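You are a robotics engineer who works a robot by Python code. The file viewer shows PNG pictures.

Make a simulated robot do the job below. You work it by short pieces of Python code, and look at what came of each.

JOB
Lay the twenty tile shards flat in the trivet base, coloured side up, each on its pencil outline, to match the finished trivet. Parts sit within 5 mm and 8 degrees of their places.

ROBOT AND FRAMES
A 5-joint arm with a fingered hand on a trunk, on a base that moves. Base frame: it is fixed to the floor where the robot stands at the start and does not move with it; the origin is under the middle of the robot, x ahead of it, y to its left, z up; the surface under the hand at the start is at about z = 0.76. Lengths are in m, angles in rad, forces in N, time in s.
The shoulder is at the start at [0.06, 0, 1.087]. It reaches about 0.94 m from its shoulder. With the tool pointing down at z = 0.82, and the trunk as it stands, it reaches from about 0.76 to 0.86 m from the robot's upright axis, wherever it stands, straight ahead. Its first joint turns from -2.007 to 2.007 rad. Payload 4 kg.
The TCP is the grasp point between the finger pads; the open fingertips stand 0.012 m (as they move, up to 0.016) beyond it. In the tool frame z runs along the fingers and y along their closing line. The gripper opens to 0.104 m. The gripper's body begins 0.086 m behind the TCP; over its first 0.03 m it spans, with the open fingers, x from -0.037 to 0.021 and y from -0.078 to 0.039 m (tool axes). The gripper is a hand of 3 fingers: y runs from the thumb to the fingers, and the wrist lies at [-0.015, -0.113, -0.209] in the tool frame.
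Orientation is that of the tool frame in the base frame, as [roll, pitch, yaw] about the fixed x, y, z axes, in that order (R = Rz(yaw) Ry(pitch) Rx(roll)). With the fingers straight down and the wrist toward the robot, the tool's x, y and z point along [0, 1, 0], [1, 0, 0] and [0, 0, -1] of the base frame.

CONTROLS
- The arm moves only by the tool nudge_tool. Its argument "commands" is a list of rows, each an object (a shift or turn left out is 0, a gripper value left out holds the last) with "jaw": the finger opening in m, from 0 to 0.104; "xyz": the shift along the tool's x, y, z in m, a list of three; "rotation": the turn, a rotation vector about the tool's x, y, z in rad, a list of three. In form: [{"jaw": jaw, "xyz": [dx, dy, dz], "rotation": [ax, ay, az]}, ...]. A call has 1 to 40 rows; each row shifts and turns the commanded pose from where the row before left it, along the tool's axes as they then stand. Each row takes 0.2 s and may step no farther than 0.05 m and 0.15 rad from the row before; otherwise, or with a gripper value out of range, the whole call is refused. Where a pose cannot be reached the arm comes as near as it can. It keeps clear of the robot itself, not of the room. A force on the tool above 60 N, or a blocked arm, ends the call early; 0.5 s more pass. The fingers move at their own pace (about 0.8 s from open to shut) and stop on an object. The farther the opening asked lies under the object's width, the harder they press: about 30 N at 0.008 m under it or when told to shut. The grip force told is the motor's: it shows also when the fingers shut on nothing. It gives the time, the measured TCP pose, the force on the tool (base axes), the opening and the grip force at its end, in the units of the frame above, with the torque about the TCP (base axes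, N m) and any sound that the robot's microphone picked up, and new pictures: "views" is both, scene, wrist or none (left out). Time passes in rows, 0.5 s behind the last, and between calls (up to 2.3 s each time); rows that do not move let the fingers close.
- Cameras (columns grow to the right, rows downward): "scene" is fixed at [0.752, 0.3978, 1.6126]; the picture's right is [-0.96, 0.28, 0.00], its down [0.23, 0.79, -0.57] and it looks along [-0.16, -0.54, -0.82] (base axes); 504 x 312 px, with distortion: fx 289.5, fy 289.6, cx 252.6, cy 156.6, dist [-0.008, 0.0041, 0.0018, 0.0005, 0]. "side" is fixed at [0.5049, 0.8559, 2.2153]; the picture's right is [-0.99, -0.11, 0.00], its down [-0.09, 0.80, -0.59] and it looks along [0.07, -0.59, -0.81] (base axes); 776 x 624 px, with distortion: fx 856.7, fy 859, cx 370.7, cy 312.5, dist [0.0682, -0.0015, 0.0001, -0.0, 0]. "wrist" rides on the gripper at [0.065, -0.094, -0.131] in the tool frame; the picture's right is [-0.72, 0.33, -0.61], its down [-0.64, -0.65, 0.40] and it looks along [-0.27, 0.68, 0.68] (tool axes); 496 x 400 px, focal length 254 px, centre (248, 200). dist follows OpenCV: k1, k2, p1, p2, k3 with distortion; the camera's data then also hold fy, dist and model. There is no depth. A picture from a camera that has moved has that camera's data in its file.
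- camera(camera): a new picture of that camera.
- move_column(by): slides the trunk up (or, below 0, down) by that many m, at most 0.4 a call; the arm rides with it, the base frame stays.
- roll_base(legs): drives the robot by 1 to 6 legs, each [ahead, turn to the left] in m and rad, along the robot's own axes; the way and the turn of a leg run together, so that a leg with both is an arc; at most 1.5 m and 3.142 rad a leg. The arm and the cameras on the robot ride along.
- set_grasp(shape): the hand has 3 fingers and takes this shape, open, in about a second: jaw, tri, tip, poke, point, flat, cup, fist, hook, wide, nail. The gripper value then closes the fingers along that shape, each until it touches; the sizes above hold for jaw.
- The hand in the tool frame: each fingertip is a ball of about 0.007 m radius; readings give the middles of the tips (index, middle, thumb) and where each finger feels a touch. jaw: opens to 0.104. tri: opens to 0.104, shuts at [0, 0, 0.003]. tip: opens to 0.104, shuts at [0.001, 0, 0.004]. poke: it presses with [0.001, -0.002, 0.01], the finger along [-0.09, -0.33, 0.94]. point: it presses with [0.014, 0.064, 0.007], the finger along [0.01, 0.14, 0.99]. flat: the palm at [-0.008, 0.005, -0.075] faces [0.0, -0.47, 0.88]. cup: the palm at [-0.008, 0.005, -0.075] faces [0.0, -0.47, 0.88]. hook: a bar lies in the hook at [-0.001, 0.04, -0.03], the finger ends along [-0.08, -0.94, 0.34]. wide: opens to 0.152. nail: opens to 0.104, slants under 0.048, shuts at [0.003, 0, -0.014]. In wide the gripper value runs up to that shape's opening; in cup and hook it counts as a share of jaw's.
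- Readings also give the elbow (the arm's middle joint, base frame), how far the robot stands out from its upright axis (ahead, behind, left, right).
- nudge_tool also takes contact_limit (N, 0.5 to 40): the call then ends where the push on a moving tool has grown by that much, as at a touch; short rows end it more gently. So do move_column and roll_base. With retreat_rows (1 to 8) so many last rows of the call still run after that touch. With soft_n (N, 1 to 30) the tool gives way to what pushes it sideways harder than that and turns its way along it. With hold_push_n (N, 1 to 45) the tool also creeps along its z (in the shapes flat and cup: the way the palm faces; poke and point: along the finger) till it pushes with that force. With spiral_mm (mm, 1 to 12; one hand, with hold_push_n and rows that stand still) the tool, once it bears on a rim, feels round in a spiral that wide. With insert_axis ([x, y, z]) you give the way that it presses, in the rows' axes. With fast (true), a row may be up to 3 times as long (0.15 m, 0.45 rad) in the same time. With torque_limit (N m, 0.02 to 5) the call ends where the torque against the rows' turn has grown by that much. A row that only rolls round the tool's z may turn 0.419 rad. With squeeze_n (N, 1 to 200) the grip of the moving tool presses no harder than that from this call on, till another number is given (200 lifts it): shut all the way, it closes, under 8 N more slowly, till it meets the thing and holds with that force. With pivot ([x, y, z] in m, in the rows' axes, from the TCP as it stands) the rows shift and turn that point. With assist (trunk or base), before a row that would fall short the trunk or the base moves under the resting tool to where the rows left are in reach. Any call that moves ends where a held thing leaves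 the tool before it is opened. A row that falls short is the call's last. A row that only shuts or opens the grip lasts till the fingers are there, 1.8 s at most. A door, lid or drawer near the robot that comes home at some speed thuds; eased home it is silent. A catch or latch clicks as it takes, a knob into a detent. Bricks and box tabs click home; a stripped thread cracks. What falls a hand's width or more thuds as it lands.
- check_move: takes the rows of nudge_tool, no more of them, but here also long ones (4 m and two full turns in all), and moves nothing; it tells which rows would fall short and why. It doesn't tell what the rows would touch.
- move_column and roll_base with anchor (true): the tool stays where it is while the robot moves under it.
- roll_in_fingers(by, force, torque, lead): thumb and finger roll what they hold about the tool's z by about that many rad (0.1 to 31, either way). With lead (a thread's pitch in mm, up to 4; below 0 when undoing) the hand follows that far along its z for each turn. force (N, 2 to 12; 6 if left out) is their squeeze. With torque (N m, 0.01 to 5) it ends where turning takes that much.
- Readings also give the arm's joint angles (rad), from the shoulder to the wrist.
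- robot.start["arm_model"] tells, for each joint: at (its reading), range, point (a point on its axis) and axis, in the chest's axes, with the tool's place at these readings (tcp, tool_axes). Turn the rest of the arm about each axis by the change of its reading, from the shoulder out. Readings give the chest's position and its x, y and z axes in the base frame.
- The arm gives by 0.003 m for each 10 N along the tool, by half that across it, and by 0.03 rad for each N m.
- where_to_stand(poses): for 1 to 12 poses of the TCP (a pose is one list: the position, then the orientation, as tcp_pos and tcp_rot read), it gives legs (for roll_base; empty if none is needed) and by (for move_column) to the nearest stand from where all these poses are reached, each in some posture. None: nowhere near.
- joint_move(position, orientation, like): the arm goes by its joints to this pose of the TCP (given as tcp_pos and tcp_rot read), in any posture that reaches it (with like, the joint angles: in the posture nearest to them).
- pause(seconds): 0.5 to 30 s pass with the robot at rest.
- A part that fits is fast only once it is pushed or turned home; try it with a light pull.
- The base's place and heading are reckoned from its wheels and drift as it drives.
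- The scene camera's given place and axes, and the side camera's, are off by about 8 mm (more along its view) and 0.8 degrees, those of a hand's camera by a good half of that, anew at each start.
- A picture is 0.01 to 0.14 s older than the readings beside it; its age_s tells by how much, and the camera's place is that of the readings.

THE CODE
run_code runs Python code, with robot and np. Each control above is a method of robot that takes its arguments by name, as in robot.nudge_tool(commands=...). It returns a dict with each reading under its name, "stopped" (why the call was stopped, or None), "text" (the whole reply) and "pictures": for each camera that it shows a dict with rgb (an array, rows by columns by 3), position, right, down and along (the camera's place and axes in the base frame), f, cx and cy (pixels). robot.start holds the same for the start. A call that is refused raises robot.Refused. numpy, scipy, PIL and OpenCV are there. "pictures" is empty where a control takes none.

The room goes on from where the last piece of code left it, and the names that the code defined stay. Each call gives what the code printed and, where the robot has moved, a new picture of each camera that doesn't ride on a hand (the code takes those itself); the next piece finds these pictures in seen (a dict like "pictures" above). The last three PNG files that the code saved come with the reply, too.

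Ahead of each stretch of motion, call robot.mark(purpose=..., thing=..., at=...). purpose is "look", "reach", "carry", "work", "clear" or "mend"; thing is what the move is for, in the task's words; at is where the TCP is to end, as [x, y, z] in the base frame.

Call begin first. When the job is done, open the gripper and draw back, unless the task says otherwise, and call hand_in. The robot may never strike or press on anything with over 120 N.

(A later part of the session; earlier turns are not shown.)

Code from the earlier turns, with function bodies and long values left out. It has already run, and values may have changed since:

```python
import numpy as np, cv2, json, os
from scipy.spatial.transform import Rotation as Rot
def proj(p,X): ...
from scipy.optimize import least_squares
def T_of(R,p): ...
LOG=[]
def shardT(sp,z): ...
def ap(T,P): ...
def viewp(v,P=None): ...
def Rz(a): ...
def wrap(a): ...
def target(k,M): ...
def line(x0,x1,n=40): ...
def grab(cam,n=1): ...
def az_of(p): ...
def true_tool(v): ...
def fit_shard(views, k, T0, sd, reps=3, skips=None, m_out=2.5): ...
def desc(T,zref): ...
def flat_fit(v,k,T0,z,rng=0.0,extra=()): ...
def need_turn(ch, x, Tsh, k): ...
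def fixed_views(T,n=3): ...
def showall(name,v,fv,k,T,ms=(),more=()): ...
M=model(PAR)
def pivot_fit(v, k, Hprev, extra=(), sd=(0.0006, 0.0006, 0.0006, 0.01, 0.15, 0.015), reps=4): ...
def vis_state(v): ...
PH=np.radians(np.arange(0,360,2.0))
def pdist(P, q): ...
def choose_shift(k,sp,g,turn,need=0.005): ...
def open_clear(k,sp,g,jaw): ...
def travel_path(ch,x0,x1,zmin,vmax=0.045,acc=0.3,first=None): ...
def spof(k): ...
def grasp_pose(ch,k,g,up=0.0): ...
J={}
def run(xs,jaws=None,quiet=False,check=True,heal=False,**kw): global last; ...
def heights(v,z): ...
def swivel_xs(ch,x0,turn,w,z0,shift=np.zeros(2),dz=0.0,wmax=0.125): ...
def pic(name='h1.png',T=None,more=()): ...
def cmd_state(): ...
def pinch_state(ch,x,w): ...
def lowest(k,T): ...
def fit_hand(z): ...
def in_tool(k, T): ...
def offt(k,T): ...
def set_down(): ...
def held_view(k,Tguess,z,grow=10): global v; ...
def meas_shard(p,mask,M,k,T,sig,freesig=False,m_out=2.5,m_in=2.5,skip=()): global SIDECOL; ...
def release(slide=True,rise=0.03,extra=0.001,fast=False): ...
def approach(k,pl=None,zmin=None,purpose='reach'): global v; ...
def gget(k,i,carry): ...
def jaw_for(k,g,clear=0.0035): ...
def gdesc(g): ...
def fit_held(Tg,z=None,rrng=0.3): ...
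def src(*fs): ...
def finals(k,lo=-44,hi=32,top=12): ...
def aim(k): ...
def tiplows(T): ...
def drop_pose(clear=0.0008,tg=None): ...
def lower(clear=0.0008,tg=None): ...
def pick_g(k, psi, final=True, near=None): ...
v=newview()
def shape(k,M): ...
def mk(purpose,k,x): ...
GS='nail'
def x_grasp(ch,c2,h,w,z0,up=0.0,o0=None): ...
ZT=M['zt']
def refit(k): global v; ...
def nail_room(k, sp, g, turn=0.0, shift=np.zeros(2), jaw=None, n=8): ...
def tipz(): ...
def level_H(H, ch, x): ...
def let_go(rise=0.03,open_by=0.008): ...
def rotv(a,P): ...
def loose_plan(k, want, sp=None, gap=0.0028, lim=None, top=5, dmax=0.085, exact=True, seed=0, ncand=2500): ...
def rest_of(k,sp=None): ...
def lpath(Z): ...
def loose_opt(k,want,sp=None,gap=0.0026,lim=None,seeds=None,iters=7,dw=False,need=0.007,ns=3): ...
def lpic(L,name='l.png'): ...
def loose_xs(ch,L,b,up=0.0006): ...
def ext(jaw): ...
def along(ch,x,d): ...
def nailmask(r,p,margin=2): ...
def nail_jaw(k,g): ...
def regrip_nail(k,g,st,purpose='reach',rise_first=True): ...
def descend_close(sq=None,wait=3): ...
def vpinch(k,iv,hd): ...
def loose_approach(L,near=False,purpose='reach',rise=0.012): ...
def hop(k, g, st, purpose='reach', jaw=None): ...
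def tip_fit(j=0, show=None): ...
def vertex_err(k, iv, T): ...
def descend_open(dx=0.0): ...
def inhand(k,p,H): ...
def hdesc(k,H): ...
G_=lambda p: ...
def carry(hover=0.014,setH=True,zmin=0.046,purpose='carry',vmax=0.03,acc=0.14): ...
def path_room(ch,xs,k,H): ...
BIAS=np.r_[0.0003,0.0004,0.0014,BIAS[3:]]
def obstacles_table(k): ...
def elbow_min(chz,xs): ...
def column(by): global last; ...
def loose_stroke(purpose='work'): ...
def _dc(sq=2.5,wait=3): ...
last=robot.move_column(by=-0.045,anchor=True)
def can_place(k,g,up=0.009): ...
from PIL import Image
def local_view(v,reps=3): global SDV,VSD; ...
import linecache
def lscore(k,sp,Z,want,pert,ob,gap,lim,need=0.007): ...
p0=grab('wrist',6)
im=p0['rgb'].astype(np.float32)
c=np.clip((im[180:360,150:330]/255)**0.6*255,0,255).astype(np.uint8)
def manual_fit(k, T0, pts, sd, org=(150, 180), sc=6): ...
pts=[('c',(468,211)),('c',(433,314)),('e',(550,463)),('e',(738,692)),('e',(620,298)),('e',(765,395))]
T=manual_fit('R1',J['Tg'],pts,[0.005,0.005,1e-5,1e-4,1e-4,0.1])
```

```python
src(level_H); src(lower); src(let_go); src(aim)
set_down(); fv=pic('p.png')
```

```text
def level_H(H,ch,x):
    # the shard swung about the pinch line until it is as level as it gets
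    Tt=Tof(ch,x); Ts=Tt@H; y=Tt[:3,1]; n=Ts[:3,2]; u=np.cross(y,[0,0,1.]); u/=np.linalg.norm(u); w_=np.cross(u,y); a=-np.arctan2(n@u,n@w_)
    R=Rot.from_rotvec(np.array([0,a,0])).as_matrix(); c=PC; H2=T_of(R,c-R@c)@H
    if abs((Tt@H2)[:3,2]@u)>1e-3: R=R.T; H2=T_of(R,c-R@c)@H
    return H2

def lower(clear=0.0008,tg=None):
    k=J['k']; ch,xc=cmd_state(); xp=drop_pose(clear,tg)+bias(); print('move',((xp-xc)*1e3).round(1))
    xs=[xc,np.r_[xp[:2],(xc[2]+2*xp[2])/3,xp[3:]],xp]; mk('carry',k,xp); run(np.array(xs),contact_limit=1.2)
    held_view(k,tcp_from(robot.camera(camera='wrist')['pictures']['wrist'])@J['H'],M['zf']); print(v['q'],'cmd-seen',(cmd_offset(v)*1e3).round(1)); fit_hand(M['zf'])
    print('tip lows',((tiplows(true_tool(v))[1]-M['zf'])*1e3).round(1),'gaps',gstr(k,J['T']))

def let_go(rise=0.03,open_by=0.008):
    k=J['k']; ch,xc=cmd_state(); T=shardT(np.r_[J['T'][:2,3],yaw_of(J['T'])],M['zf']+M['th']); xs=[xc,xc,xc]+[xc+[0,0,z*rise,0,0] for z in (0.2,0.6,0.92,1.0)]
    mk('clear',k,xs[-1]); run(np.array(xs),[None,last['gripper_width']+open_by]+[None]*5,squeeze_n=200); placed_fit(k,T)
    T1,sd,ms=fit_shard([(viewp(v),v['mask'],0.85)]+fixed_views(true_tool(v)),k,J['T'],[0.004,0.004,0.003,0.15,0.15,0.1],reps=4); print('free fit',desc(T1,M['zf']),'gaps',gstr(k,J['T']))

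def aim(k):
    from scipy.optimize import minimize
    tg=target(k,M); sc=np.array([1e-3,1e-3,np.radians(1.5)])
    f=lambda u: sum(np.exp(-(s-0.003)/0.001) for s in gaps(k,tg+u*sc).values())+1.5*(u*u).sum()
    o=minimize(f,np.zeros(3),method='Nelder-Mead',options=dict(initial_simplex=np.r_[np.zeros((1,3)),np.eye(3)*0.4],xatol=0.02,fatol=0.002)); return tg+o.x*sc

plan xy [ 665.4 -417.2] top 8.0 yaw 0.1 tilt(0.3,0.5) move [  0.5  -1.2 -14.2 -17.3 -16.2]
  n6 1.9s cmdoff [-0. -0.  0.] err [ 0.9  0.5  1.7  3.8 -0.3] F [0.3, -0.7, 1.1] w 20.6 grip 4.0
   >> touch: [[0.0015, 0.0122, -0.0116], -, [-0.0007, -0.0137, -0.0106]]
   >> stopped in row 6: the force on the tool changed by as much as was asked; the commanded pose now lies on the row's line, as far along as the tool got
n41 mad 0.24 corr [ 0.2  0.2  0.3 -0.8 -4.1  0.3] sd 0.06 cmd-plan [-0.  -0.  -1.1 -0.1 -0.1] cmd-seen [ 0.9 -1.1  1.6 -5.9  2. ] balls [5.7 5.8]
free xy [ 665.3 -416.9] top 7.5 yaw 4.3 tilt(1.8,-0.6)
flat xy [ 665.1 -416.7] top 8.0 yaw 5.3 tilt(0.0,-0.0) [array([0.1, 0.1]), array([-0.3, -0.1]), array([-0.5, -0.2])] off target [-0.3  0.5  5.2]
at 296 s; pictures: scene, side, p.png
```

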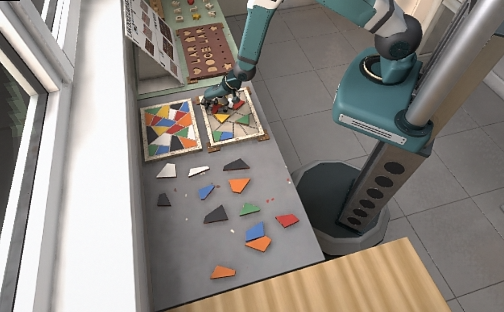

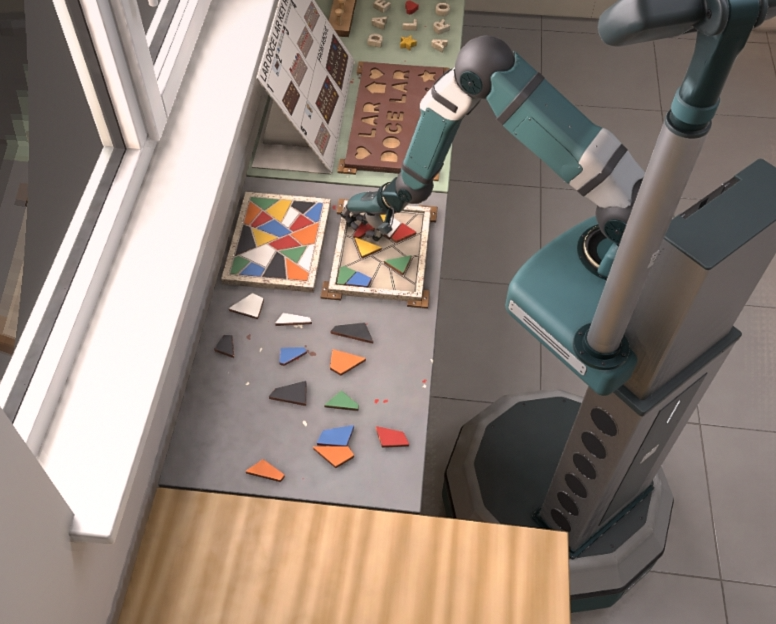

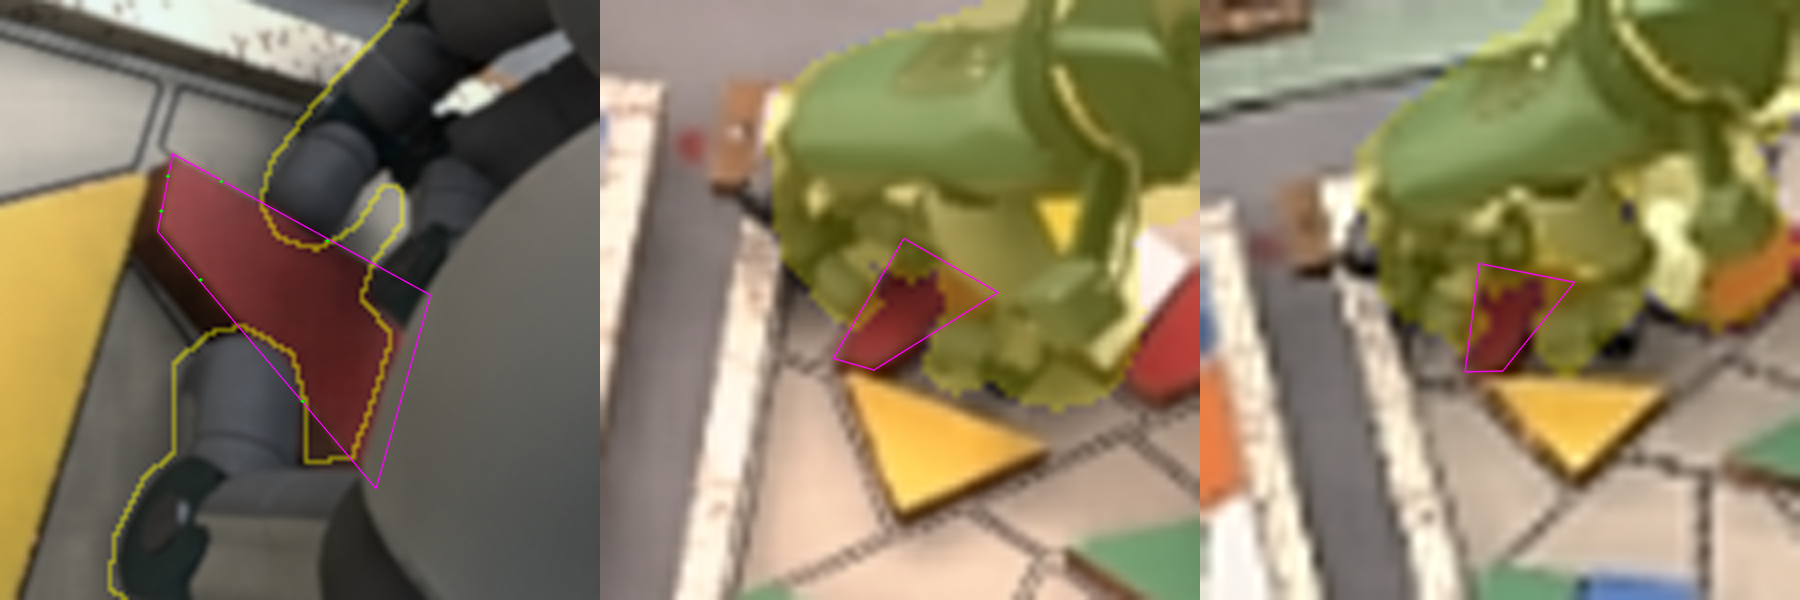

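```python
def closeup(name='w.png',T=None,more=(),org=(150,180),n=180,sc=6,gam=0.6,draw=True):
    p=viewp(v); im=p['rgb'].astype(np.float32)
    c=np.clip((im[org[1]:org[1]+n,org[0]:org[0]+n]/255)**gam*255,0,255).astype(np.uint8); c=np.array(Image.fromarray(c).resize((n*sc,n*sc),Image.BICUBIC))
    if draw:
        for (k,T_),col in zip([(J['k'],J['T'] if T is None else T)]+list(more),[(255,0,255)]+[(0,255,255)]*9):
            U=(proj(p,ap(T_,shape(k,M)))-org+0.5)*sc-0.5; cv2.polylines(c,[np.round(U*16).astype(np.int32)],True,col,1,cv2.LINE_AA,4)
    Image.fromarray(c).save(name)
Ttg=shardT(target('R1',M),M['zf']+M['th'])
closeup(more=[('R1',Ttg)])
fv=fixed_views(true_tool(v))
T1,sd,ms=flat_fit(v,'R1',J['T'],M['zf']+M['th'],extra=fv); print(desc(T1,M['zf']),offt('R1',T1),[(e['vi'],e['res'].round(1)) for e in ms])
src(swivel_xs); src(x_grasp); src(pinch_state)
```

```text
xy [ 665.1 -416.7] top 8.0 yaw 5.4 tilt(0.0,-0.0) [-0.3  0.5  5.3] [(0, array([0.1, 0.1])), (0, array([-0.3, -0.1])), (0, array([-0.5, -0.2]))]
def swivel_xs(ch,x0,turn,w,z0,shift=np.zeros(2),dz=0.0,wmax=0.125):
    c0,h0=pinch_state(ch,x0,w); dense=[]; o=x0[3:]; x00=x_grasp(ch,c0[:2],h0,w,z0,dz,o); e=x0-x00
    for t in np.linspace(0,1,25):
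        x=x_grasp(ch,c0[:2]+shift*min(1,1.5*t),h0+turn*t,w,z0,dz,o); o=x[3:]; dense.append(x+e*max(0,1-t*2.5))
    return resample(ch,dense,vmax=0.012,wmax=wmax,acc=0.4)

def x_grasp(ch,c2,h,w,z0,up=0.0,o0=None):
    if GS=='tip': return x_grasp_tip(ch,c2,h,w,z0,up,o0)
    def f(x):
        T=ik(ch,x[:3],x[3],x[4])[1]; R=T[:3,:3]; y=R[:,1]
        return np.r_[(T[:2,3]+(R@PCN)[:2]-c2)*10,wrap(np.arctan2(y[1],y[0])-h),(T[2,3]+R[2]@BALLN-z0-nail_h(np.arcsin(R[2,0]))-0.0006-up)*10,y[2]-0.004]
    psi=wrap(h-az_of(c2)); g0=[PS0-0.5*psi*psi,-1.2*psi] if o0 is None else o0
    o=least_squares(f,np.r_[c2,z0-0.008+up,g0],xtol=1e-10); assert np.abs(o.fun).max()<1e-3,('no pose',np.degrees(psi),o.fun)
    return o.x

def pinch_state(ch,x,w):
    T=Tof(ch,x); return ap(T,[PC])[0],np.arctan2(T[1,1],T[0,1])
at 296 s; pictures: w.png
```

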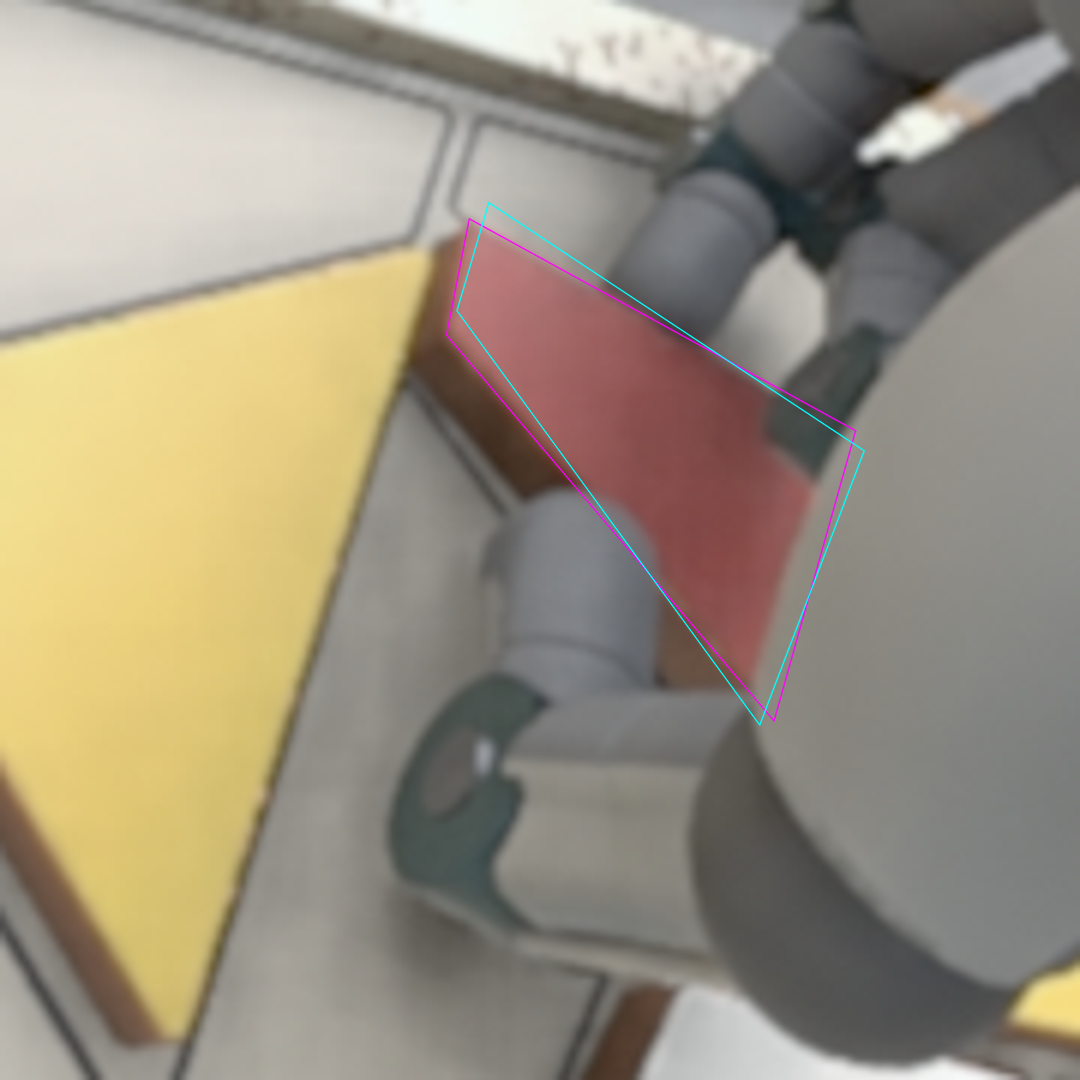

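```python
def floor_turn(deg,shift=None,dz=0.0):
    k=J['k']; ch,xc=cmd_state(); T=J['T']; w=J['g']['w']; t=np.radians(deg); cv_,_=pinch_state(ch,vis_state(v)[1],w)
    Tn=T_of(Rz(t),cv_-Rz(t)@cv_)@T; shift=aim(k)[:2]-Tn[:2,3] if shift is None else shift
    cc,hc=pinch_state(ch,xc,w); xa=x_grasp(ch,cc[:2],hc,w,M['zf'],0,xc[3:]); xb=x_grasp(ch,cc[:2]+shift,hc+t,w,M['zf'],0,xc[3:]); x1=xc+(xb-xa)+[0,0,dz,0,0]
    n=max(2,int(np.ceil(np.abs(x1-xc)[3:].max()/0.05))); xs=line(xc,x1,n+1); mk('carry',k,x1); run(np.array(xs))
    Tn[:2,3]+=shift; held_view(k,Tn,M['zf']); T,sd,ms=flat_fit(v,k,Tn,M['zf']+M['th']); print(v['q'],'balls',heights(v,M['zf']),'flat',[e['res'].round(1) for e in ms],'off target',offt(k,T)); J['T']=T; J['ms']=ms
floor_turn(-5.5,dz=0.0007); closeup(more=[('R1',Ttg)]); fv=pic('p.png')
```

```text
n3 0.8s cmdoff [ 0.  0. -0.] err [ 0.   0.6  0.  -0.1 -0.9] F [0.3, 0.4, 0.8] w 20.5 grip 2.5
   >> touch: [[0.001, 0.0112, -0.0118], -, [0.0, -0.0126, -0.0127]]
n42 mad 0.26 corr [ 0.5  0.  -0.2  0.1 -2.6 -2.8] sd 0.07 balls [6.8 6.7] flat [array([0.1, 0.1]), array([-0.3, -0.1]), array([-0.2, -0.2])] off target [ 0.2 -0.4  0.7]
at 297 s; pictures: scene, side, w.png, p.png
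```

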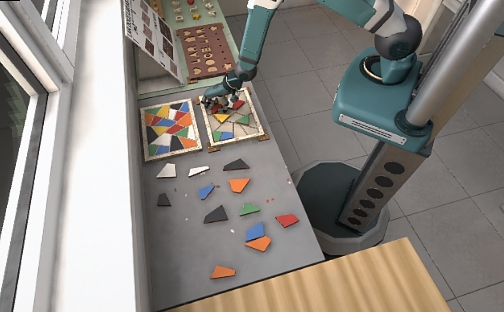

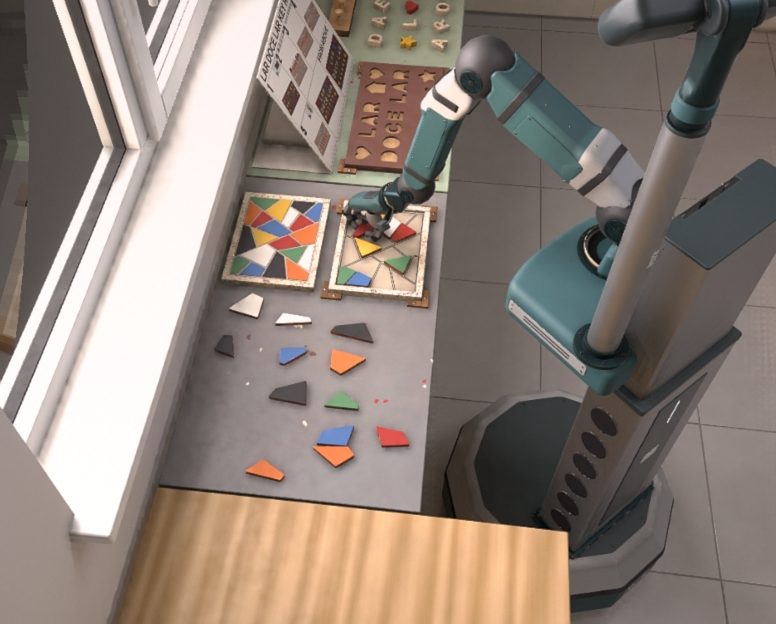

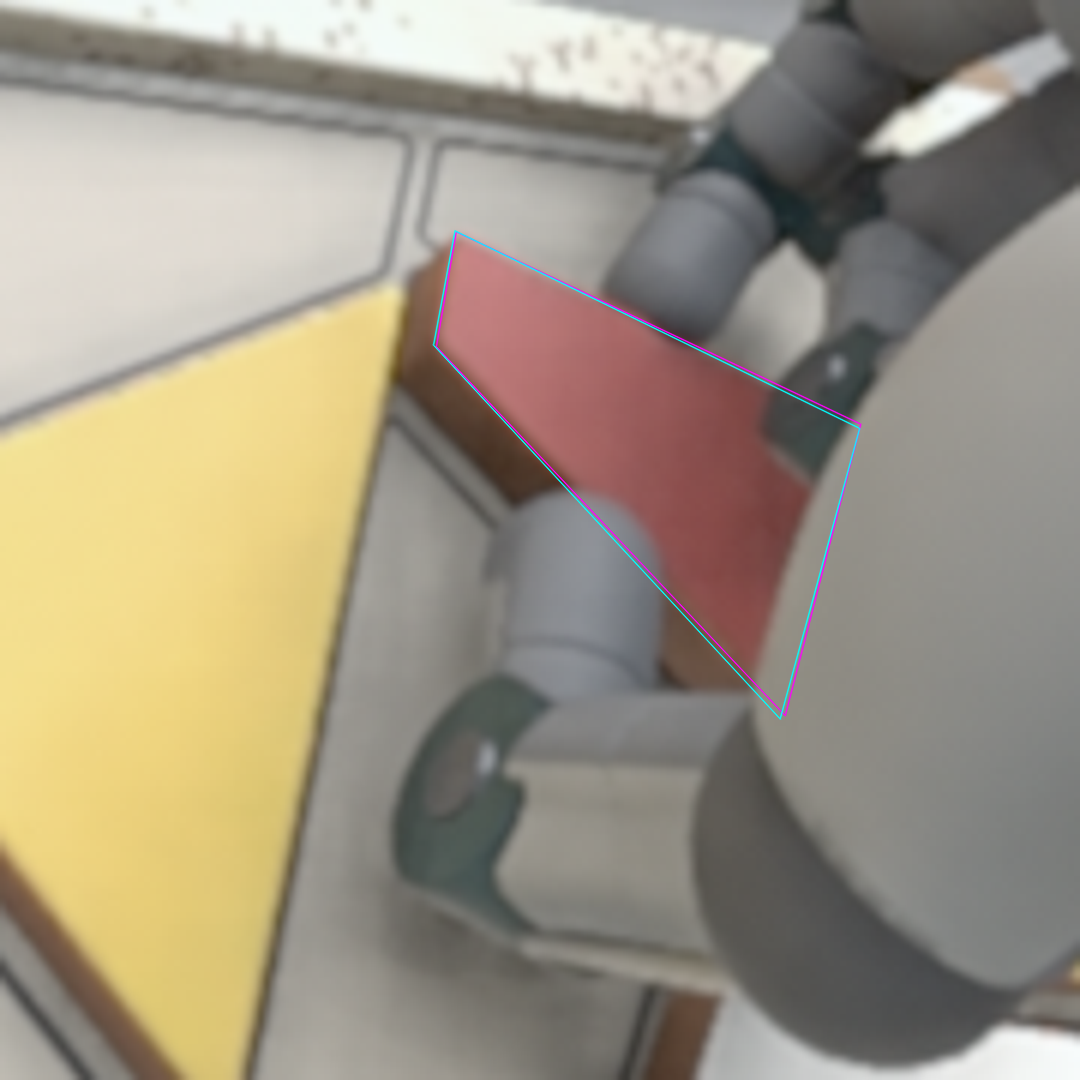

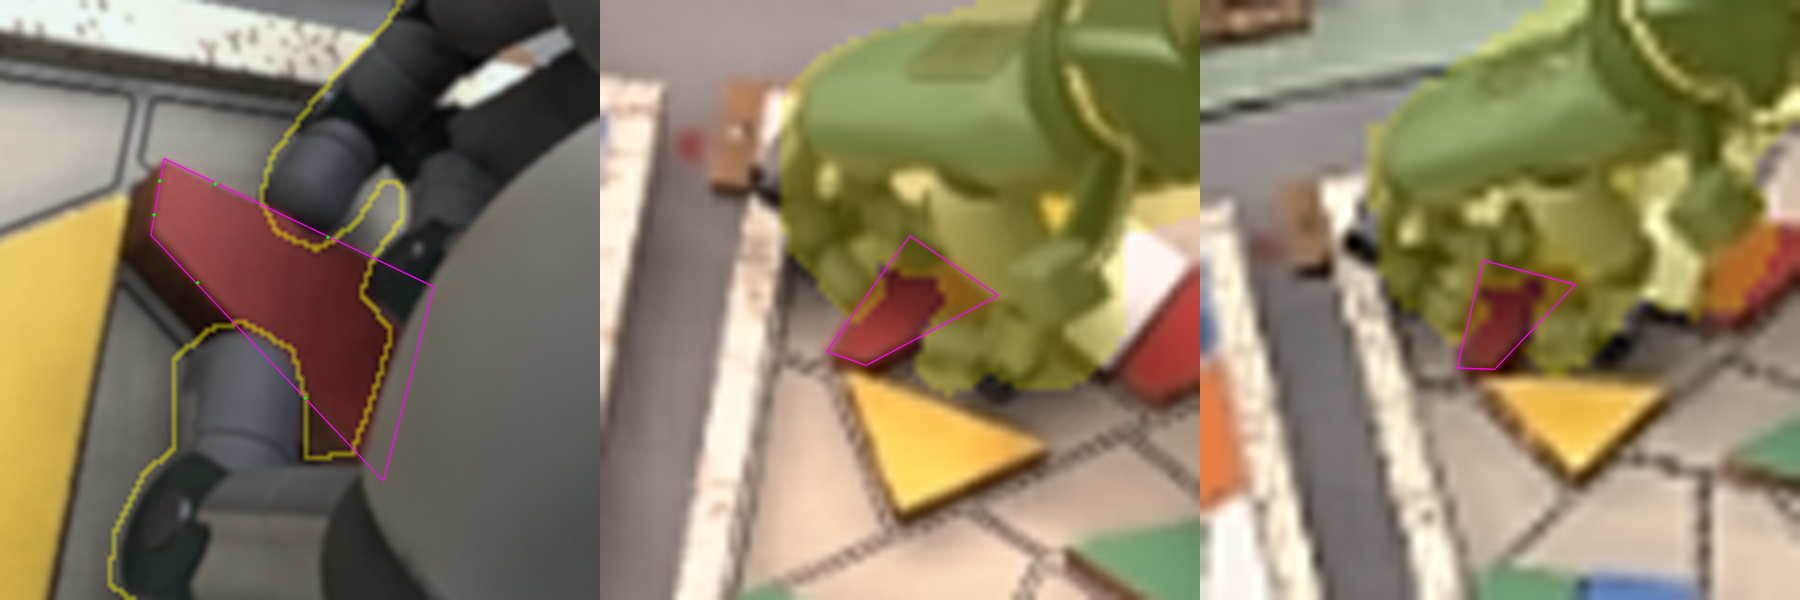

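```python
release(slide=False,extra=0.003,rise=0.034)
finals('W1'); finals('K2')
```

```text
n6 1.9s cmdoff [-0. -0.  0.] err [ 0.3 -0.4  0.   0.1 -2.2] F [-0.1, -0.4, 0.0] w 28.6 grip 0.1
n45 mad 0.20 corr [-0.7 -0.4  0.3  0.6 -1.4 -1.7] sd 0.10
PLACED R1 off [-0.7  0.7 -0.4] [array([-0.3,  0.6]), array([-0.2, -0. ]), array([-0.1, -0.3]), array([-0. , -0.2])]
  i330 psi -44 slant [-2.  7.] w 58 off 0.0 corner 0.0 V rob 19 [['K1', 'Y1'], ['B1', 'K3']]
  i331 psi -42 slant [0. 5.] w 58 off -1.2 corner 0.0 V rob 16 [['K1', 'Y1'], ['B1', 'K3']]
  i332 psi -40 slant [2. 3.] w 58 off -2.4 corner 0.0 V rob 19 [['K1', 'Y1'], ['B1', 'K3']]
  i333 psi -38 slant [-0.  0.] w 58 off -4.0 corner 0.0 V rob 16 [['K1'], ['B1', 'K3']]
  i159 psi -26 slant [ 29. -10.] w 50 off 0.1 corner 11.9 rob 29 [['K1'], ['K3']]
  i160 psi -24 slant [ 27. -12.] w 50 off 0.1 corner 13.2 rob 27 [['K1'], ['K3']]
  i161 psi -22 slant [ 24. -15.] w 50 off 0.0 corner 14.5 rob 24 [['K1'], ['K3']]
  i162 psi -20 slant [ 22. -17.] w 50 off 0.0 corner 15.7 rob 22 [['K1'], ['K3']]
  i163 psi -18 slant [ 20. -20.] w 49 off -0.0 corner 16.9 rob 20 [['K1'], ['K3']]
  i164 psi -16 slant [ 17. -22.] w 50 off -0.0 corner 18.1 rob 22 [['K1'], ['K3']]
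  i165 psi -14 slant [ 15. -25.] w 50 off -0.0 corner 19.3 rob 25 [['K1'], ['K3']]
  i166 psi -12 slant [ 12. -27.] w 50 off -0.0 corner 20.4 rob 27 [['K1'], ['K3']]
  i167 psi -10 slant [ 10. -29.] w 50 off 0.0 corner 21.5 rob 29 [['K1'], ['K3']]
  i180 psi 16 slant [ -0. -16.] w 68 off 3.5 corner 0.0 V rob 17 [['G1', 'K1', 'rim'], ['K3']]
  i181 psi 18 slant [ -0. -18.] w 69 off 1.9 corner 0.0 V rob 19 [['G1', 'K1', 'rim'], ['K3']]
  i182 psi 20 slant [ -0. -20.] w 70 off 0.3 corner 0.0 V rob 21 [['G1', 'K1', 'rim'], ['K3']]
  i183 psi 22 slant [  5. -22.] w 71 off -1.0 corner 0.0 V rob 23 [['G1', 'K1', 'rim'], ['K3']]
  i184 psi 24 slant [  5. -24.] w 72 off -2.7 corner 0.0 V rob 25 [['G1', 'K1', 'rim'], ['K3']]
  i185 psi 26 slant [ 11. -25.] w 72 off -4.0 corner 0.0 V rob 27 [['G1', 'K1', 'rim'], ['G3', 'K3']]
  i320 psi -44 slant [ -1. -12.] w 39 off -0.2 corner 0.0 V rob 18 [['rim'], ['R2', 'B3']]
  i321 psi -42 slant [ -2. -14.] w 40 off -1.3 corner 0.0 V rob 19 [['rim'], ['R2', 'B3']]
  i322 psi -40 slant [  2. -16.] w 40 off -2.1 corner 0.0 V rob 19 [['rim'], ['R2', 'B3']]
  i323 psi -38 slant [  1. -18.] w 40 off -3.2 corner 0.0 V rob 20 [['rim'], ['R2', 'B3']]
  i324 psi -36 slant [  5. -20.] w 41 off -4.0 corner 0.0 V rob 22 [['rim'], ['R2', 'B3']]
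  i342 psi 0 slant [ 5. -1.] w 44 off -3.3 corner 0.0 V rob 18 [['Y2', 'rim'], ['B3']]
  i343 psi 2 slant [ 2. -3.] w 44 off -2.3 corner 0.0 V rob 19 [['Y2', 'rim'], ['B3']]
  i344 psi 4 slant [1. 1.] w 44 off -1.5 corner 0.0 V rob 18 [['Y2', 'rim'], ['B3']]
  i165 psi 6 slant [ 1. 20.] w 43 off -3.1 corner 1.7 rob 20 [['Y2', 'rim'], ['B3']]
  i345 psi 6 slant [-2.  0.] w 44 off -0.4 corner 0.0 V rob 16 [['Y2', 'rim'], ['B3']]
  i166 psi 8 slant [-2. 18.] w 43 off -2.6 corner 2.3 rob 18 [['Y2', 'rim'], ['B3']]
  i346 psi 8 slant [-2. 18.] w 43 off -1.6 corner 1.3 rob 18 [['Y2', 'rim'], ['B3']]
  i167 psi 10 slant [-4. 15.] w 42 off -2.5 corner 3.4 rob 15 [['Y2', 'rim'], ['B3']]
  i347 psi 10 slant [-5. 15.] w 43 off -0.5 corner 1.4 rob 15 [['Y2', 'rim'], ['B3']]
  i168 psi 12 slant [-7. 13.] w 42 off -2.5 corner 4.5 rob 13 [['Y2', 'rim'], ['B3']]
  i348 psi 12 slant [-7. 13.] w 43 off 0.5 corner 1.5 rob 13 [['Y2', 'rim'], ['B3']]
  i169 psi 14 slant [-10.  10.] w 43 off -1.5 corner 4.6 rob 10 [['Y2', 'rim'], ['B3']]
  i349 psi 14 slant [-10.  10.] w 44 off 2.0 corner 1.0 rob 10 [['Y2', 'rim'], ['B3']]
  i170 psi 16 slant [-12.   8.] w 43 off -0.4 corner 4.7 rob 12 [['Y2', 'rim'], ['B3']]
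  i350 psi 16 slant [-12.   8.] w 44 off 3.1 corner 1.1 rob 13 [['Y2', 'rim'], ['B3']]
  i171 psi 18 slant [-15.   5.] w 43 off 0.1 corner 5.2 rob 15 [['Y2', 'rim'], ['B3']]
  i172 psi 20 slant [-17.   3.] w 43 off 0.1 corner 6.3 rob 17 [['Y2', 'rim'], ['B3']]
  i173 psi 22 slant [-20.   0.] w 43 off 0.1 corner 7.4 rob 20 [['Y2'], ['B3']]
  i174 psi 24 slant [-22.  -2.] w 44 off 0.1 corner 8.4 rob 22 [['Y2'], ['B3']]
  i175 psi 26 slant [-25.  -5.] w 44 off 0.1 corner 8.1 rob 25 [['Y2'], ['B3']]
  i176 psi 28 slant [-27.  -7.] w 44 off 0.1 corner 7.0 rob 27 [['Y2'], ['B3']]
  i177 psi 30 slant [-30. -10.] w 45 off 0.1 corner 6.0 rob 30 [['Y2'], ['B3']]
at 299 s; pictures: scene, side, p.png
```

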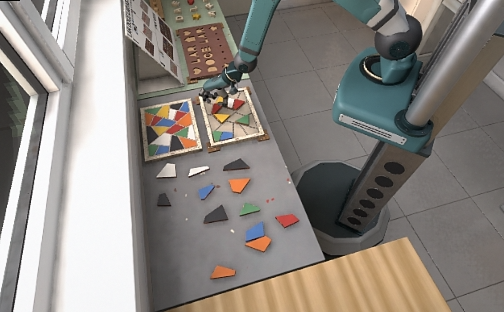

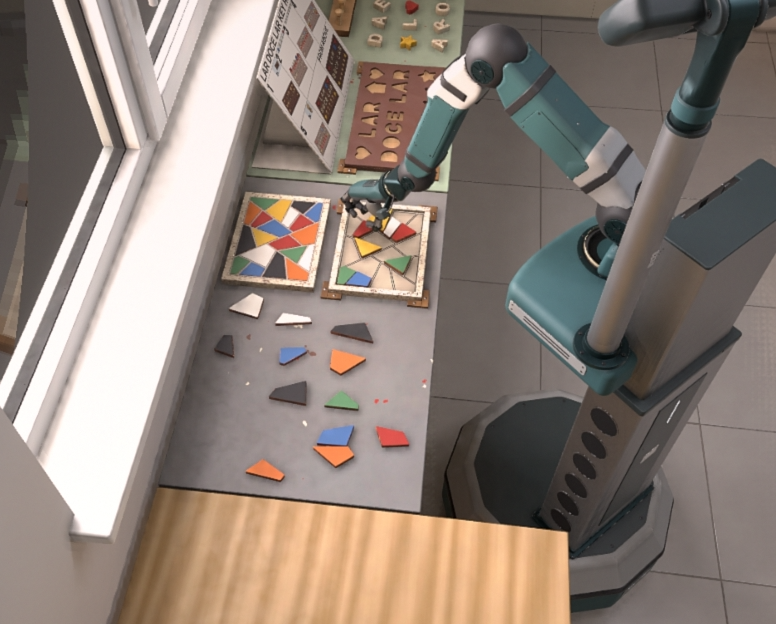

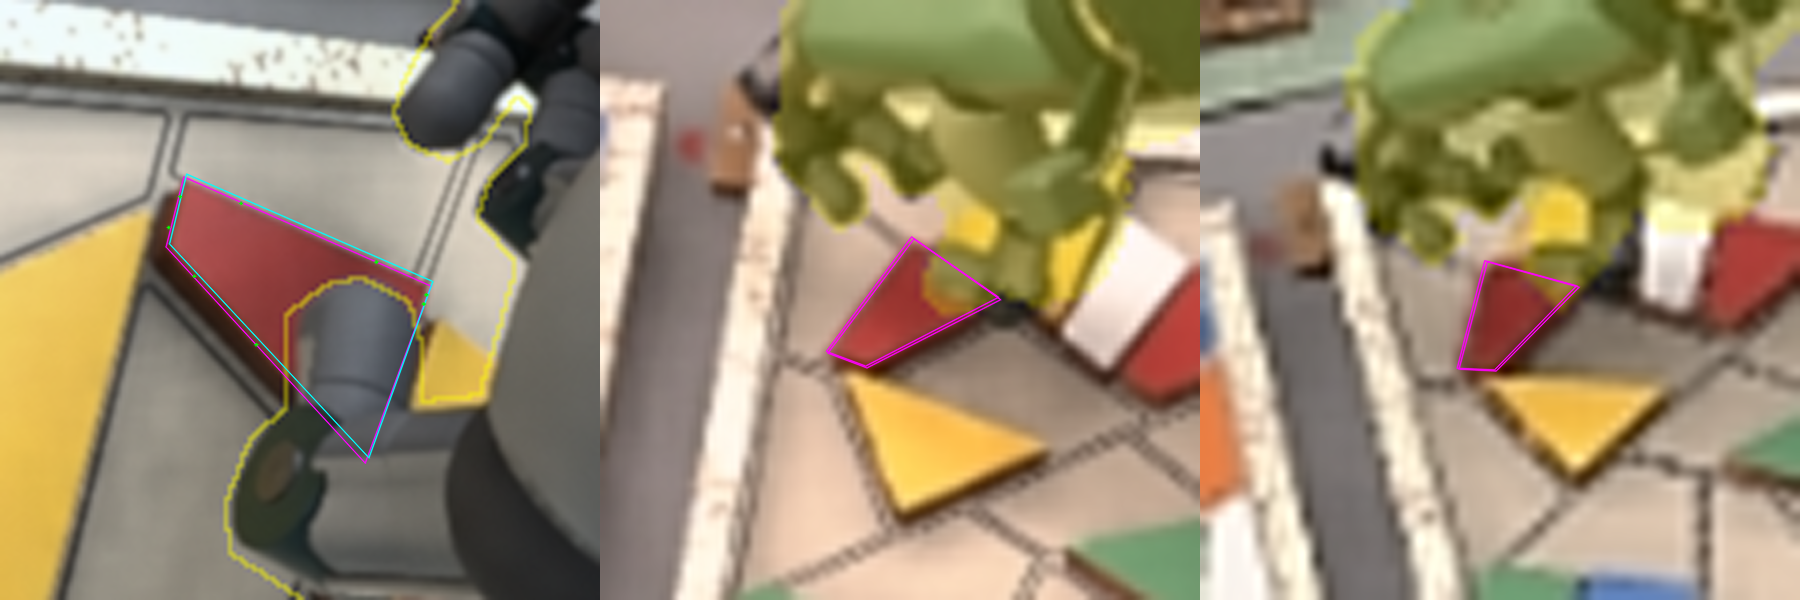

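```python
ks=sorted([k for k in linecache.cache if k.startswith('code')],key=lambda s:int(s[4:]))
for k in ['B1','R2','Y2','W2','G1']:
    tg=target(k,M); ph=np.tile(PH,2); out=[]
    for i in range(360):
        ps=np.degrees(wrap(ph[i]+tg[2]-az_of(tg)))
        if -44<=ps<=35:
            g=gget(k,i,True)
            if abs(g['off'])<0.004 and not any(g['vert']): out.append((g['rob'],ps,i,gdesc(g)))
    out.sort(); print(k,out[:2])
# logged closings: tool pose, width, grip
for i,(xs,r) in enumerate(LOG):
    if r.get('gripper_force',0)>1 and len(xs)>14: print(i,len(xs),np.round(xs[0][:2],3),np.round(xs[-1][:2],3),'w %.1f'%(r['gripper_width']*1e3),'psi',np.degrees(xs[-1][4]/-1.2).round(0))
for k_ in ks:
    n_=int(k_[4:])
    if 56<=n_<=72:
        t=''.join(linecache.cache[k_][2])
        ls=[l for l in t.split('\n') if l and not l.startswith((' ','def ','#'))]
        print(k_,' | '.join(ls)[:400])
```

```text
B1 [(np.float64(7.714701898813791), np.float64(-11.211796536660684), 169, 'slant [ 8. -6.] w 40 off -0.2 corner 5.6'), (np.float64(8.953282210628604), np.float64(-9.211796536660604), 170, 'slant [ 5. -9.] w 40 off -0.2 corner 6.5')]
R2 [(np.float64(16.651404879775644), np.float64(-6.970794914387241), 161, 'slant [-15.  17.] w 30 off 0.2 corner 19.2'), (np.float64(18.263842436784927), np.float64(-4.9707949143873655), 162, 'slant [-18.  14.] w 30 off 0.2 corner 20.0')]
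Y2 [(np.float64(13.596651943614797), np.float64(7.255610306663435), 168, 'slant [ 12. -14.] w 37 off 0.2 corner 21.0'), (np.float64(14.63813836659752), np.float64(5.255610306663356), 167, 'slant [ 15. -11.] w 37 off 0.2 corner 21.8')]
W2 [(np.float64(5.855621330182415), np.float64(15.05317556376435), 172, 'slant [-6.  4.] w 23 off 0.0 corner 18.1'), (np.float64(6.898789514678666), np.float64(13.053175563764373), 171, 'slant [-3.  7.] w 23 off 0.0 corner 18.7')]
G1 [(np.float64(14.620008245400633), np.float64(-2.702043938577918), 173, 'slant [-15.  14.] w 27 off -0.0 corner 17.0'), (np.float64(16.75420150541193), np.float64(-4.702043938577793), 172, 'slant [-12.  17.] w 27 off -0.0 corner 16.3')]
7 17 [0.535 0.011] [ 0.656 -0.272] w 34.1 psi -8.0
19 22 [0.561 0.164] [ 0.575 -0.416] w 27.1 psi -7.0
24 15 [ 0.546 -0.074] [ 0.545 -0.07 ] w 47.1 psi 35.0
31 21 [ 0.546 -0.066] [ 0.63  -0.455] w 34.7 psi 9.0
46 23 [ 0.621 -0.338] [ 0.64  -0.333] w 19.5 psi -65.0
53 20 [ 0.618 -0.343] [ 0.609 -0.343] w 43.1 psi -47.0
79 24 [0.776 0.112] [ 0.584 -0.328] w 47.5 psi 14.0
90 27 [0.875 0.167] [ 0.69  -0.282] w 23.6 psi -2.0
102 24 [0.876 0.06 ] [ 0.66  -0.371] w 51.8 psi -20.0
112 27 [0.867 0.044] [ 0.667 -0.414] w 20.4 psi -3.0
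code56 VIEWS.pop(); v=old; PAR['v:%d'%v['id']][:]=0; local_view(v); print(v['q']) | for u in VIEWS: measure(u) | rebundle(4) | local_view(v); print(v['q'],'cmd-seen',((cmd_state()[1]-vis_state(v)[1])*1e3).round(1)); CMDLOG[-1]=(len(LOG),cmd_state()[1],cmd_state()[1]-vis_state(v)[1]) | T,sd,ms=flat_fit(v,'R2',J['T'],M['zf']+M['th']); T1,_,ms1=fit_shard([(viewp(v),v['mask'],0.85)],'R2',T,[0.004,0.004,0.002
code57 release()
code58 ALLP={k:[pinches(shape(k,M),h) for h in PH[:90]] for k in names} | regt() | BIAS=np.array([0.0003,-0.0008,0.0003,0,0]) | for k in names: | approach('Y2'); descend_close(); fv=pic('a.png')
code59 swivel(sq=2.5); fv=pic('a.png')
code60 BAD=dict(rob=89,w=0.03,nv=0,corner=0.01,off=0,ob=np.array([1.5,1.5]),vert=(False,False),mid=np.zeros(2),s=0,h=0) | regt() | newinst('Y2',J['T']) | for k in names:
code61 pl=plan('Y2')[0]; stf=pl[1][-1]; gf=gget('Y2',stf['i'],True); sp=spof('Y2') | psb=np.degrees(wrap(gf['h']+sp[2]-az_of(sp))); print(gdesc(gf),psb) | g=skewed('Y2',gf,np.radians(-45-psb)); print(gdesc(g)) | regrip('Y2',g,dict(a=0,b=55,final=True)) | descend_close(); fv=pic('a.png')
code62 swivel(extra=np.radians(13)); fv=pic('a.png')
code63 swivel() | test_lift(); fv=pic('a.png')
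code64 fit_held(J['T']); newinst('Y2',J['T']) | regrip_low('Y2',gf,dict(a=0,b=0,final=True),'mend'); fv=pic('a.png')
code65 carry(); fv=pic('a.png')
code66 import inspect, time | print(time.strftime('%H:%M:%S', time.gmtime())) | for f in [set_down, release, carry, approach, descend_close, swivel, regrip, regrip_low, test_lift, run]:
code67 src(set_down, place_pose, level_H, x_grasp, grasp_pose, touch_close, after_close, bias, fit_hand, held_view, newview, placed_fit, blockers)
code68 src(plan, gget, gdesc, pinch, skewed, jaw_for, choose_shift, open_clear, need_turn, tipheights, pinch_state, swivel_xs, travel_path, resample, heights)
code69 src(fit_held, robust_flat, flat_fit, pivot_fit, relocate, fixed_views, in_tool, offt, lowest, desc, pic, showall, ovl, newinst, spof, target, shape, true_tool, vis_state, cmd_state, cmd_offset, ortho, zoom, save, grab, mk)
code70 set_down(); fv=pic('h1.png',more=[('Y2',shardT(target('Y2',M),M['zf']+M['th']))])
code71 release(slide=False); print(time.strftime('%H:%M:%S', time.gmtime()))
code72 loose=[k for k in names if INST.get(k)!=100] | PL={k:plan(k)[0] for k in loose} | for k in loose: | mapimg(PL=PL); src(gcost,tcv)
at 299 s; pictures: none, as the robot has not moved
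```

```python
finals('O1'); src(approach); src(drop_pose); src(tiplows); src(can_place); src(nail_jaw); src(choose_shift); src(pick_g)
```

```text
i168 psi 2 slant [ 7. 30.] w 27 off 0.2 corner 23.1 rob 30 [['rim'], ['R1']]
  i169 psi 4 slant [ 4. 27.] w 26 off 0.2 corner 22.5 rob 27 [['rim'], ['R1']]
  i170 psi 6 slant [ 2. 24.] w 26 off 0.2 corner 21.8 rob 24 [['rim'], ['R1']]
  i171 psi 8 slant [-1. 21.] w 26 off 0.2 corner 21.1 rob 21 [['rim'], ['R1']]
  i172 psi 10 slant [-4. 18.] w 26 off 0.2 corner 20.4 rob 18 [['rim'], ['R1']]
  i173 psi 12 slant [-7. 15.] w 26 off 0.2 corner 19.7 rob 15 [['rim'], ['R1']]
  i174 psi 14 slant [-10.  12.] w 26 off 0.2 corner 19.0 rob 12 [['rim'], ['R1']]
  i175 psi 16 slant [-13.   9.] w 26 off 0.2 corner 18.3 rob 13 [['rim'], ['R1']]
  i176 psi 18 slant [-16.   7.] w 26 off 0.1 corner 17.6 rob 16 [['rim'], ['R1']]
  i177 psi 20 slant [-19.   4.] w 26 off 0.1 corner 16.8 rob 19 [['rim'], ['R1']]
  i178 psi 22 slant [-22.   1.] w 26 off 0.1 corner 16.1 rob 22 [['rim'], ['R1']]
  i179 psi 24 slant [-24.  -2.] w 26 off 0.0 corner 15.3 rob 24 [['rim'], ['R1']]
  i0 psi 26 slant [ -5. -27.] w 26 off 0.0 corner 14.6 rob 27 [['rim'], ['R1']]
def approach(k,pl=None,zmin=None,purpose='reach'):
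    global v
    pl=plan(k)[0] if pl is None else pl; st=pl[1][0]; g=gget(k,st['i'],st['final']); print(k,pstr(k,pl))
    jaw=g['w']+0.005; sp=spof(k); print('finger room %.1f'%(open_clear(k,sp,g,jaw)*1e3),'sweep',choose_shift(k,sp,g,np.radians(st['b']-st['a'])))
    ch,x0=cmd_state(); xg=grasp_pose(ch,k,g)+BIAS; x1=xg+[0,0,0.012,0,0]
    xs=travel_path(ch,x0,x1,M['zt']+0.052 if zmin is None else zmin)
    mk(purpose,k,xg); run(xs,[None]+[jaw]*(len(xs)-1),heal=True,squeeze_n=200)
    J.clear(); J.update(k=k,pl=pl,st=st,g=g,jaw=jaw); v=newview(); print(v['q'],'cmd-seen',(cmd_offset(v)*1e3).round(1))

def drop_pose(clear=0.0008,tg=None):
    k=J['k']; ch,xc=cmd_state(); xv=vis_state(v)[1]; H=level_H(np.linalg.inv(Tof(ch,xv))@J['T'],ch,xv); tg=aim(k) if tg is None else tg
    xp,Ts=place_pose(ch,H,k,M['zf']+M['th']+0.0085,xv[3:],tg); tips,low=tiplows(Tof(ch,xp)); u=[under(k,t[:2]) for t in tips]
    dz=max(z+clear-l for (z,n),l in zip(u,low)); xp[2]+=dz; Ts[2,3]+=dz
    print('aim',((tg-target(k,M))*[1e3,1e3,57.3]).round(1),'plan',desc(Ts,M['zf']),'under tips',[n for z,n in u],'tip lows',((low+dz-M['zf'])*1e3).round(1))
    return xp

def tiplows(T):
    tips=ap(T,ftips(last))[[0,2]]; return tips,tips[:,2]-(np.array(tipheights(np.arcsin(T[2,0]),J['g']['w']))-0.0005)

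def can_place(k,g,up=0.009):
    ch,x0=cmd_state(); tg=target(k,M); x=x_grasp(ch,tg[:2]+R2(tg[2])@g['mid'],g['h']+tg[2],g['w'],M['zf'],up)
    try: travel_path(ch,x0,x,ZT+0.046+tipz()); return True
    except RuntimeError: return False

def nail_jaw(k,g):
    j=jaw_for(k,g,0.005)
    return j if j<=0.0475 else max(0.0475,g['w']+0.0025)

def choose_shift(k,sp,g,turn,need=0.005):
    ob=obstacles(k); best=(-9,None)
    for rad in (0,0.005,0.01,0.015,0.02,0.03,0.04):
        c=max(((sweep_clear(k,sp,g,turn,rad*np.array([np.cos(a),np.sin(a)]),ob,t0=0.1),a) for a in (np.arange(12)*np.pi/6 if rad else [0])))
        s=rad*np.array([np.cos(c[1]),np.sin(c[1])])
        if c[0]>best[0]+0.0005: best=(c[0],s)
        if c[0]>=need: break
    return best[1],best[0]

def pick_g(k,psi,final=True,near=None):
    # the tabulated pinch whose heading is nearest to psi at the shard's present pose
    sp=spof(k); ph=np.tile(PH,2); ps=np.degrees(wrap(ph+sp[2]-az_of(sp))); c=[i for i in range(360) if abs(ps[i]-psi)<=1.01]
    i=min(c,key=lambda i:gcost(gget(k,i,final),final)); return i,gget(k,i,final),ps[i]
at 299 s; pictures: none, as the robot has not moved
```

```python
def far(k,g,st,jaw=None,purpose='reach'):
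    jaw=(nail_jaw(k,g) if GS=='nail' else jaw_for(k,g)) if jaw is None else jaw; sp=spof(k)
    print('far',gdesc(g),'jaw %.0f'%(jaw*1e3),'psi %.0f'%np.degrees(wrap(g['h']+sp[2]-az_of(sp))),'room %.1f'%((nail_room(k,sp,g,jaw=jaw) if GS=='nail' else open_clear(k,sp,g,jaw))*1e3))
    ch,x0=cmd_state(); xg=grasp_pose(ch,k,g)+BIAS; x1=xg+[0,0,0.012,0,0]
    xs=travel_path(ch,x0,x1,ZT+0.052+tipz()); jw=[None]*len(xs)
    if abs(jaw-last['gripper_width'])>0.001: jw[1]=jaw
    mk(purpose,k,xg); run(xs,jw,heal=True,squeeze_n=200); J.clear(); J.update(k=k,st=st,g=g,jaw=jaw); refit(k)
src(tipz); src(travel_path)
g=gget('O1',174,True)
ch,x0=cmd_state(); xg=grasp_pose(ch,'O1',g); print(xg, can_place('O1',g))
far('O1',g,dict(a=0,b=rest_of('O1'),final=True)); fv=pic('p.png')
```

```text
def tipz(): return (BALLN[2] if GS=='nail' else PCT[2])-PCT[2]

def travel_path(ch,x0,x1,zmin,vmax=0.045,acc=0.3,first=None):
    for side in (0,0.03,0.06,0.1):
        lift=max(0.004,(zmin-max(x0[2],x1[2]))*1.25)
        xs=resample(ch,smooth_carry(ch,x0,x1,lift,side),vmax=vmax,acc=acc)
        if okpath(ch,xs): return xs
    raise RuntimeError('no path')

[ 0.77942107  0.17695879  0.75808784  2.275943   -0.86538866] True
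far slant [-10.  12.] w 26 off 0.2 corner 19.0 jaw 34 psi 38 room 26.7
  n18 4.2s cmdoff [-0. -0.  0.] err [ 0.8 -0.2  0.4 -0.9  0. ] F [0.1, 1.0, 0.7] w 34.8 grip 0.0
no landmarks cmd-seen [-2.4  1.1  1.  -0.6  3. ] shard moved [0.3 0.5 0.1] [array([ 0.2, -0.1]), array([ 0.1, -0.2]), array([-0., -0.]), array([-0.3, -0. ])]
at 303 s; pictures: scene, side, p.png
```

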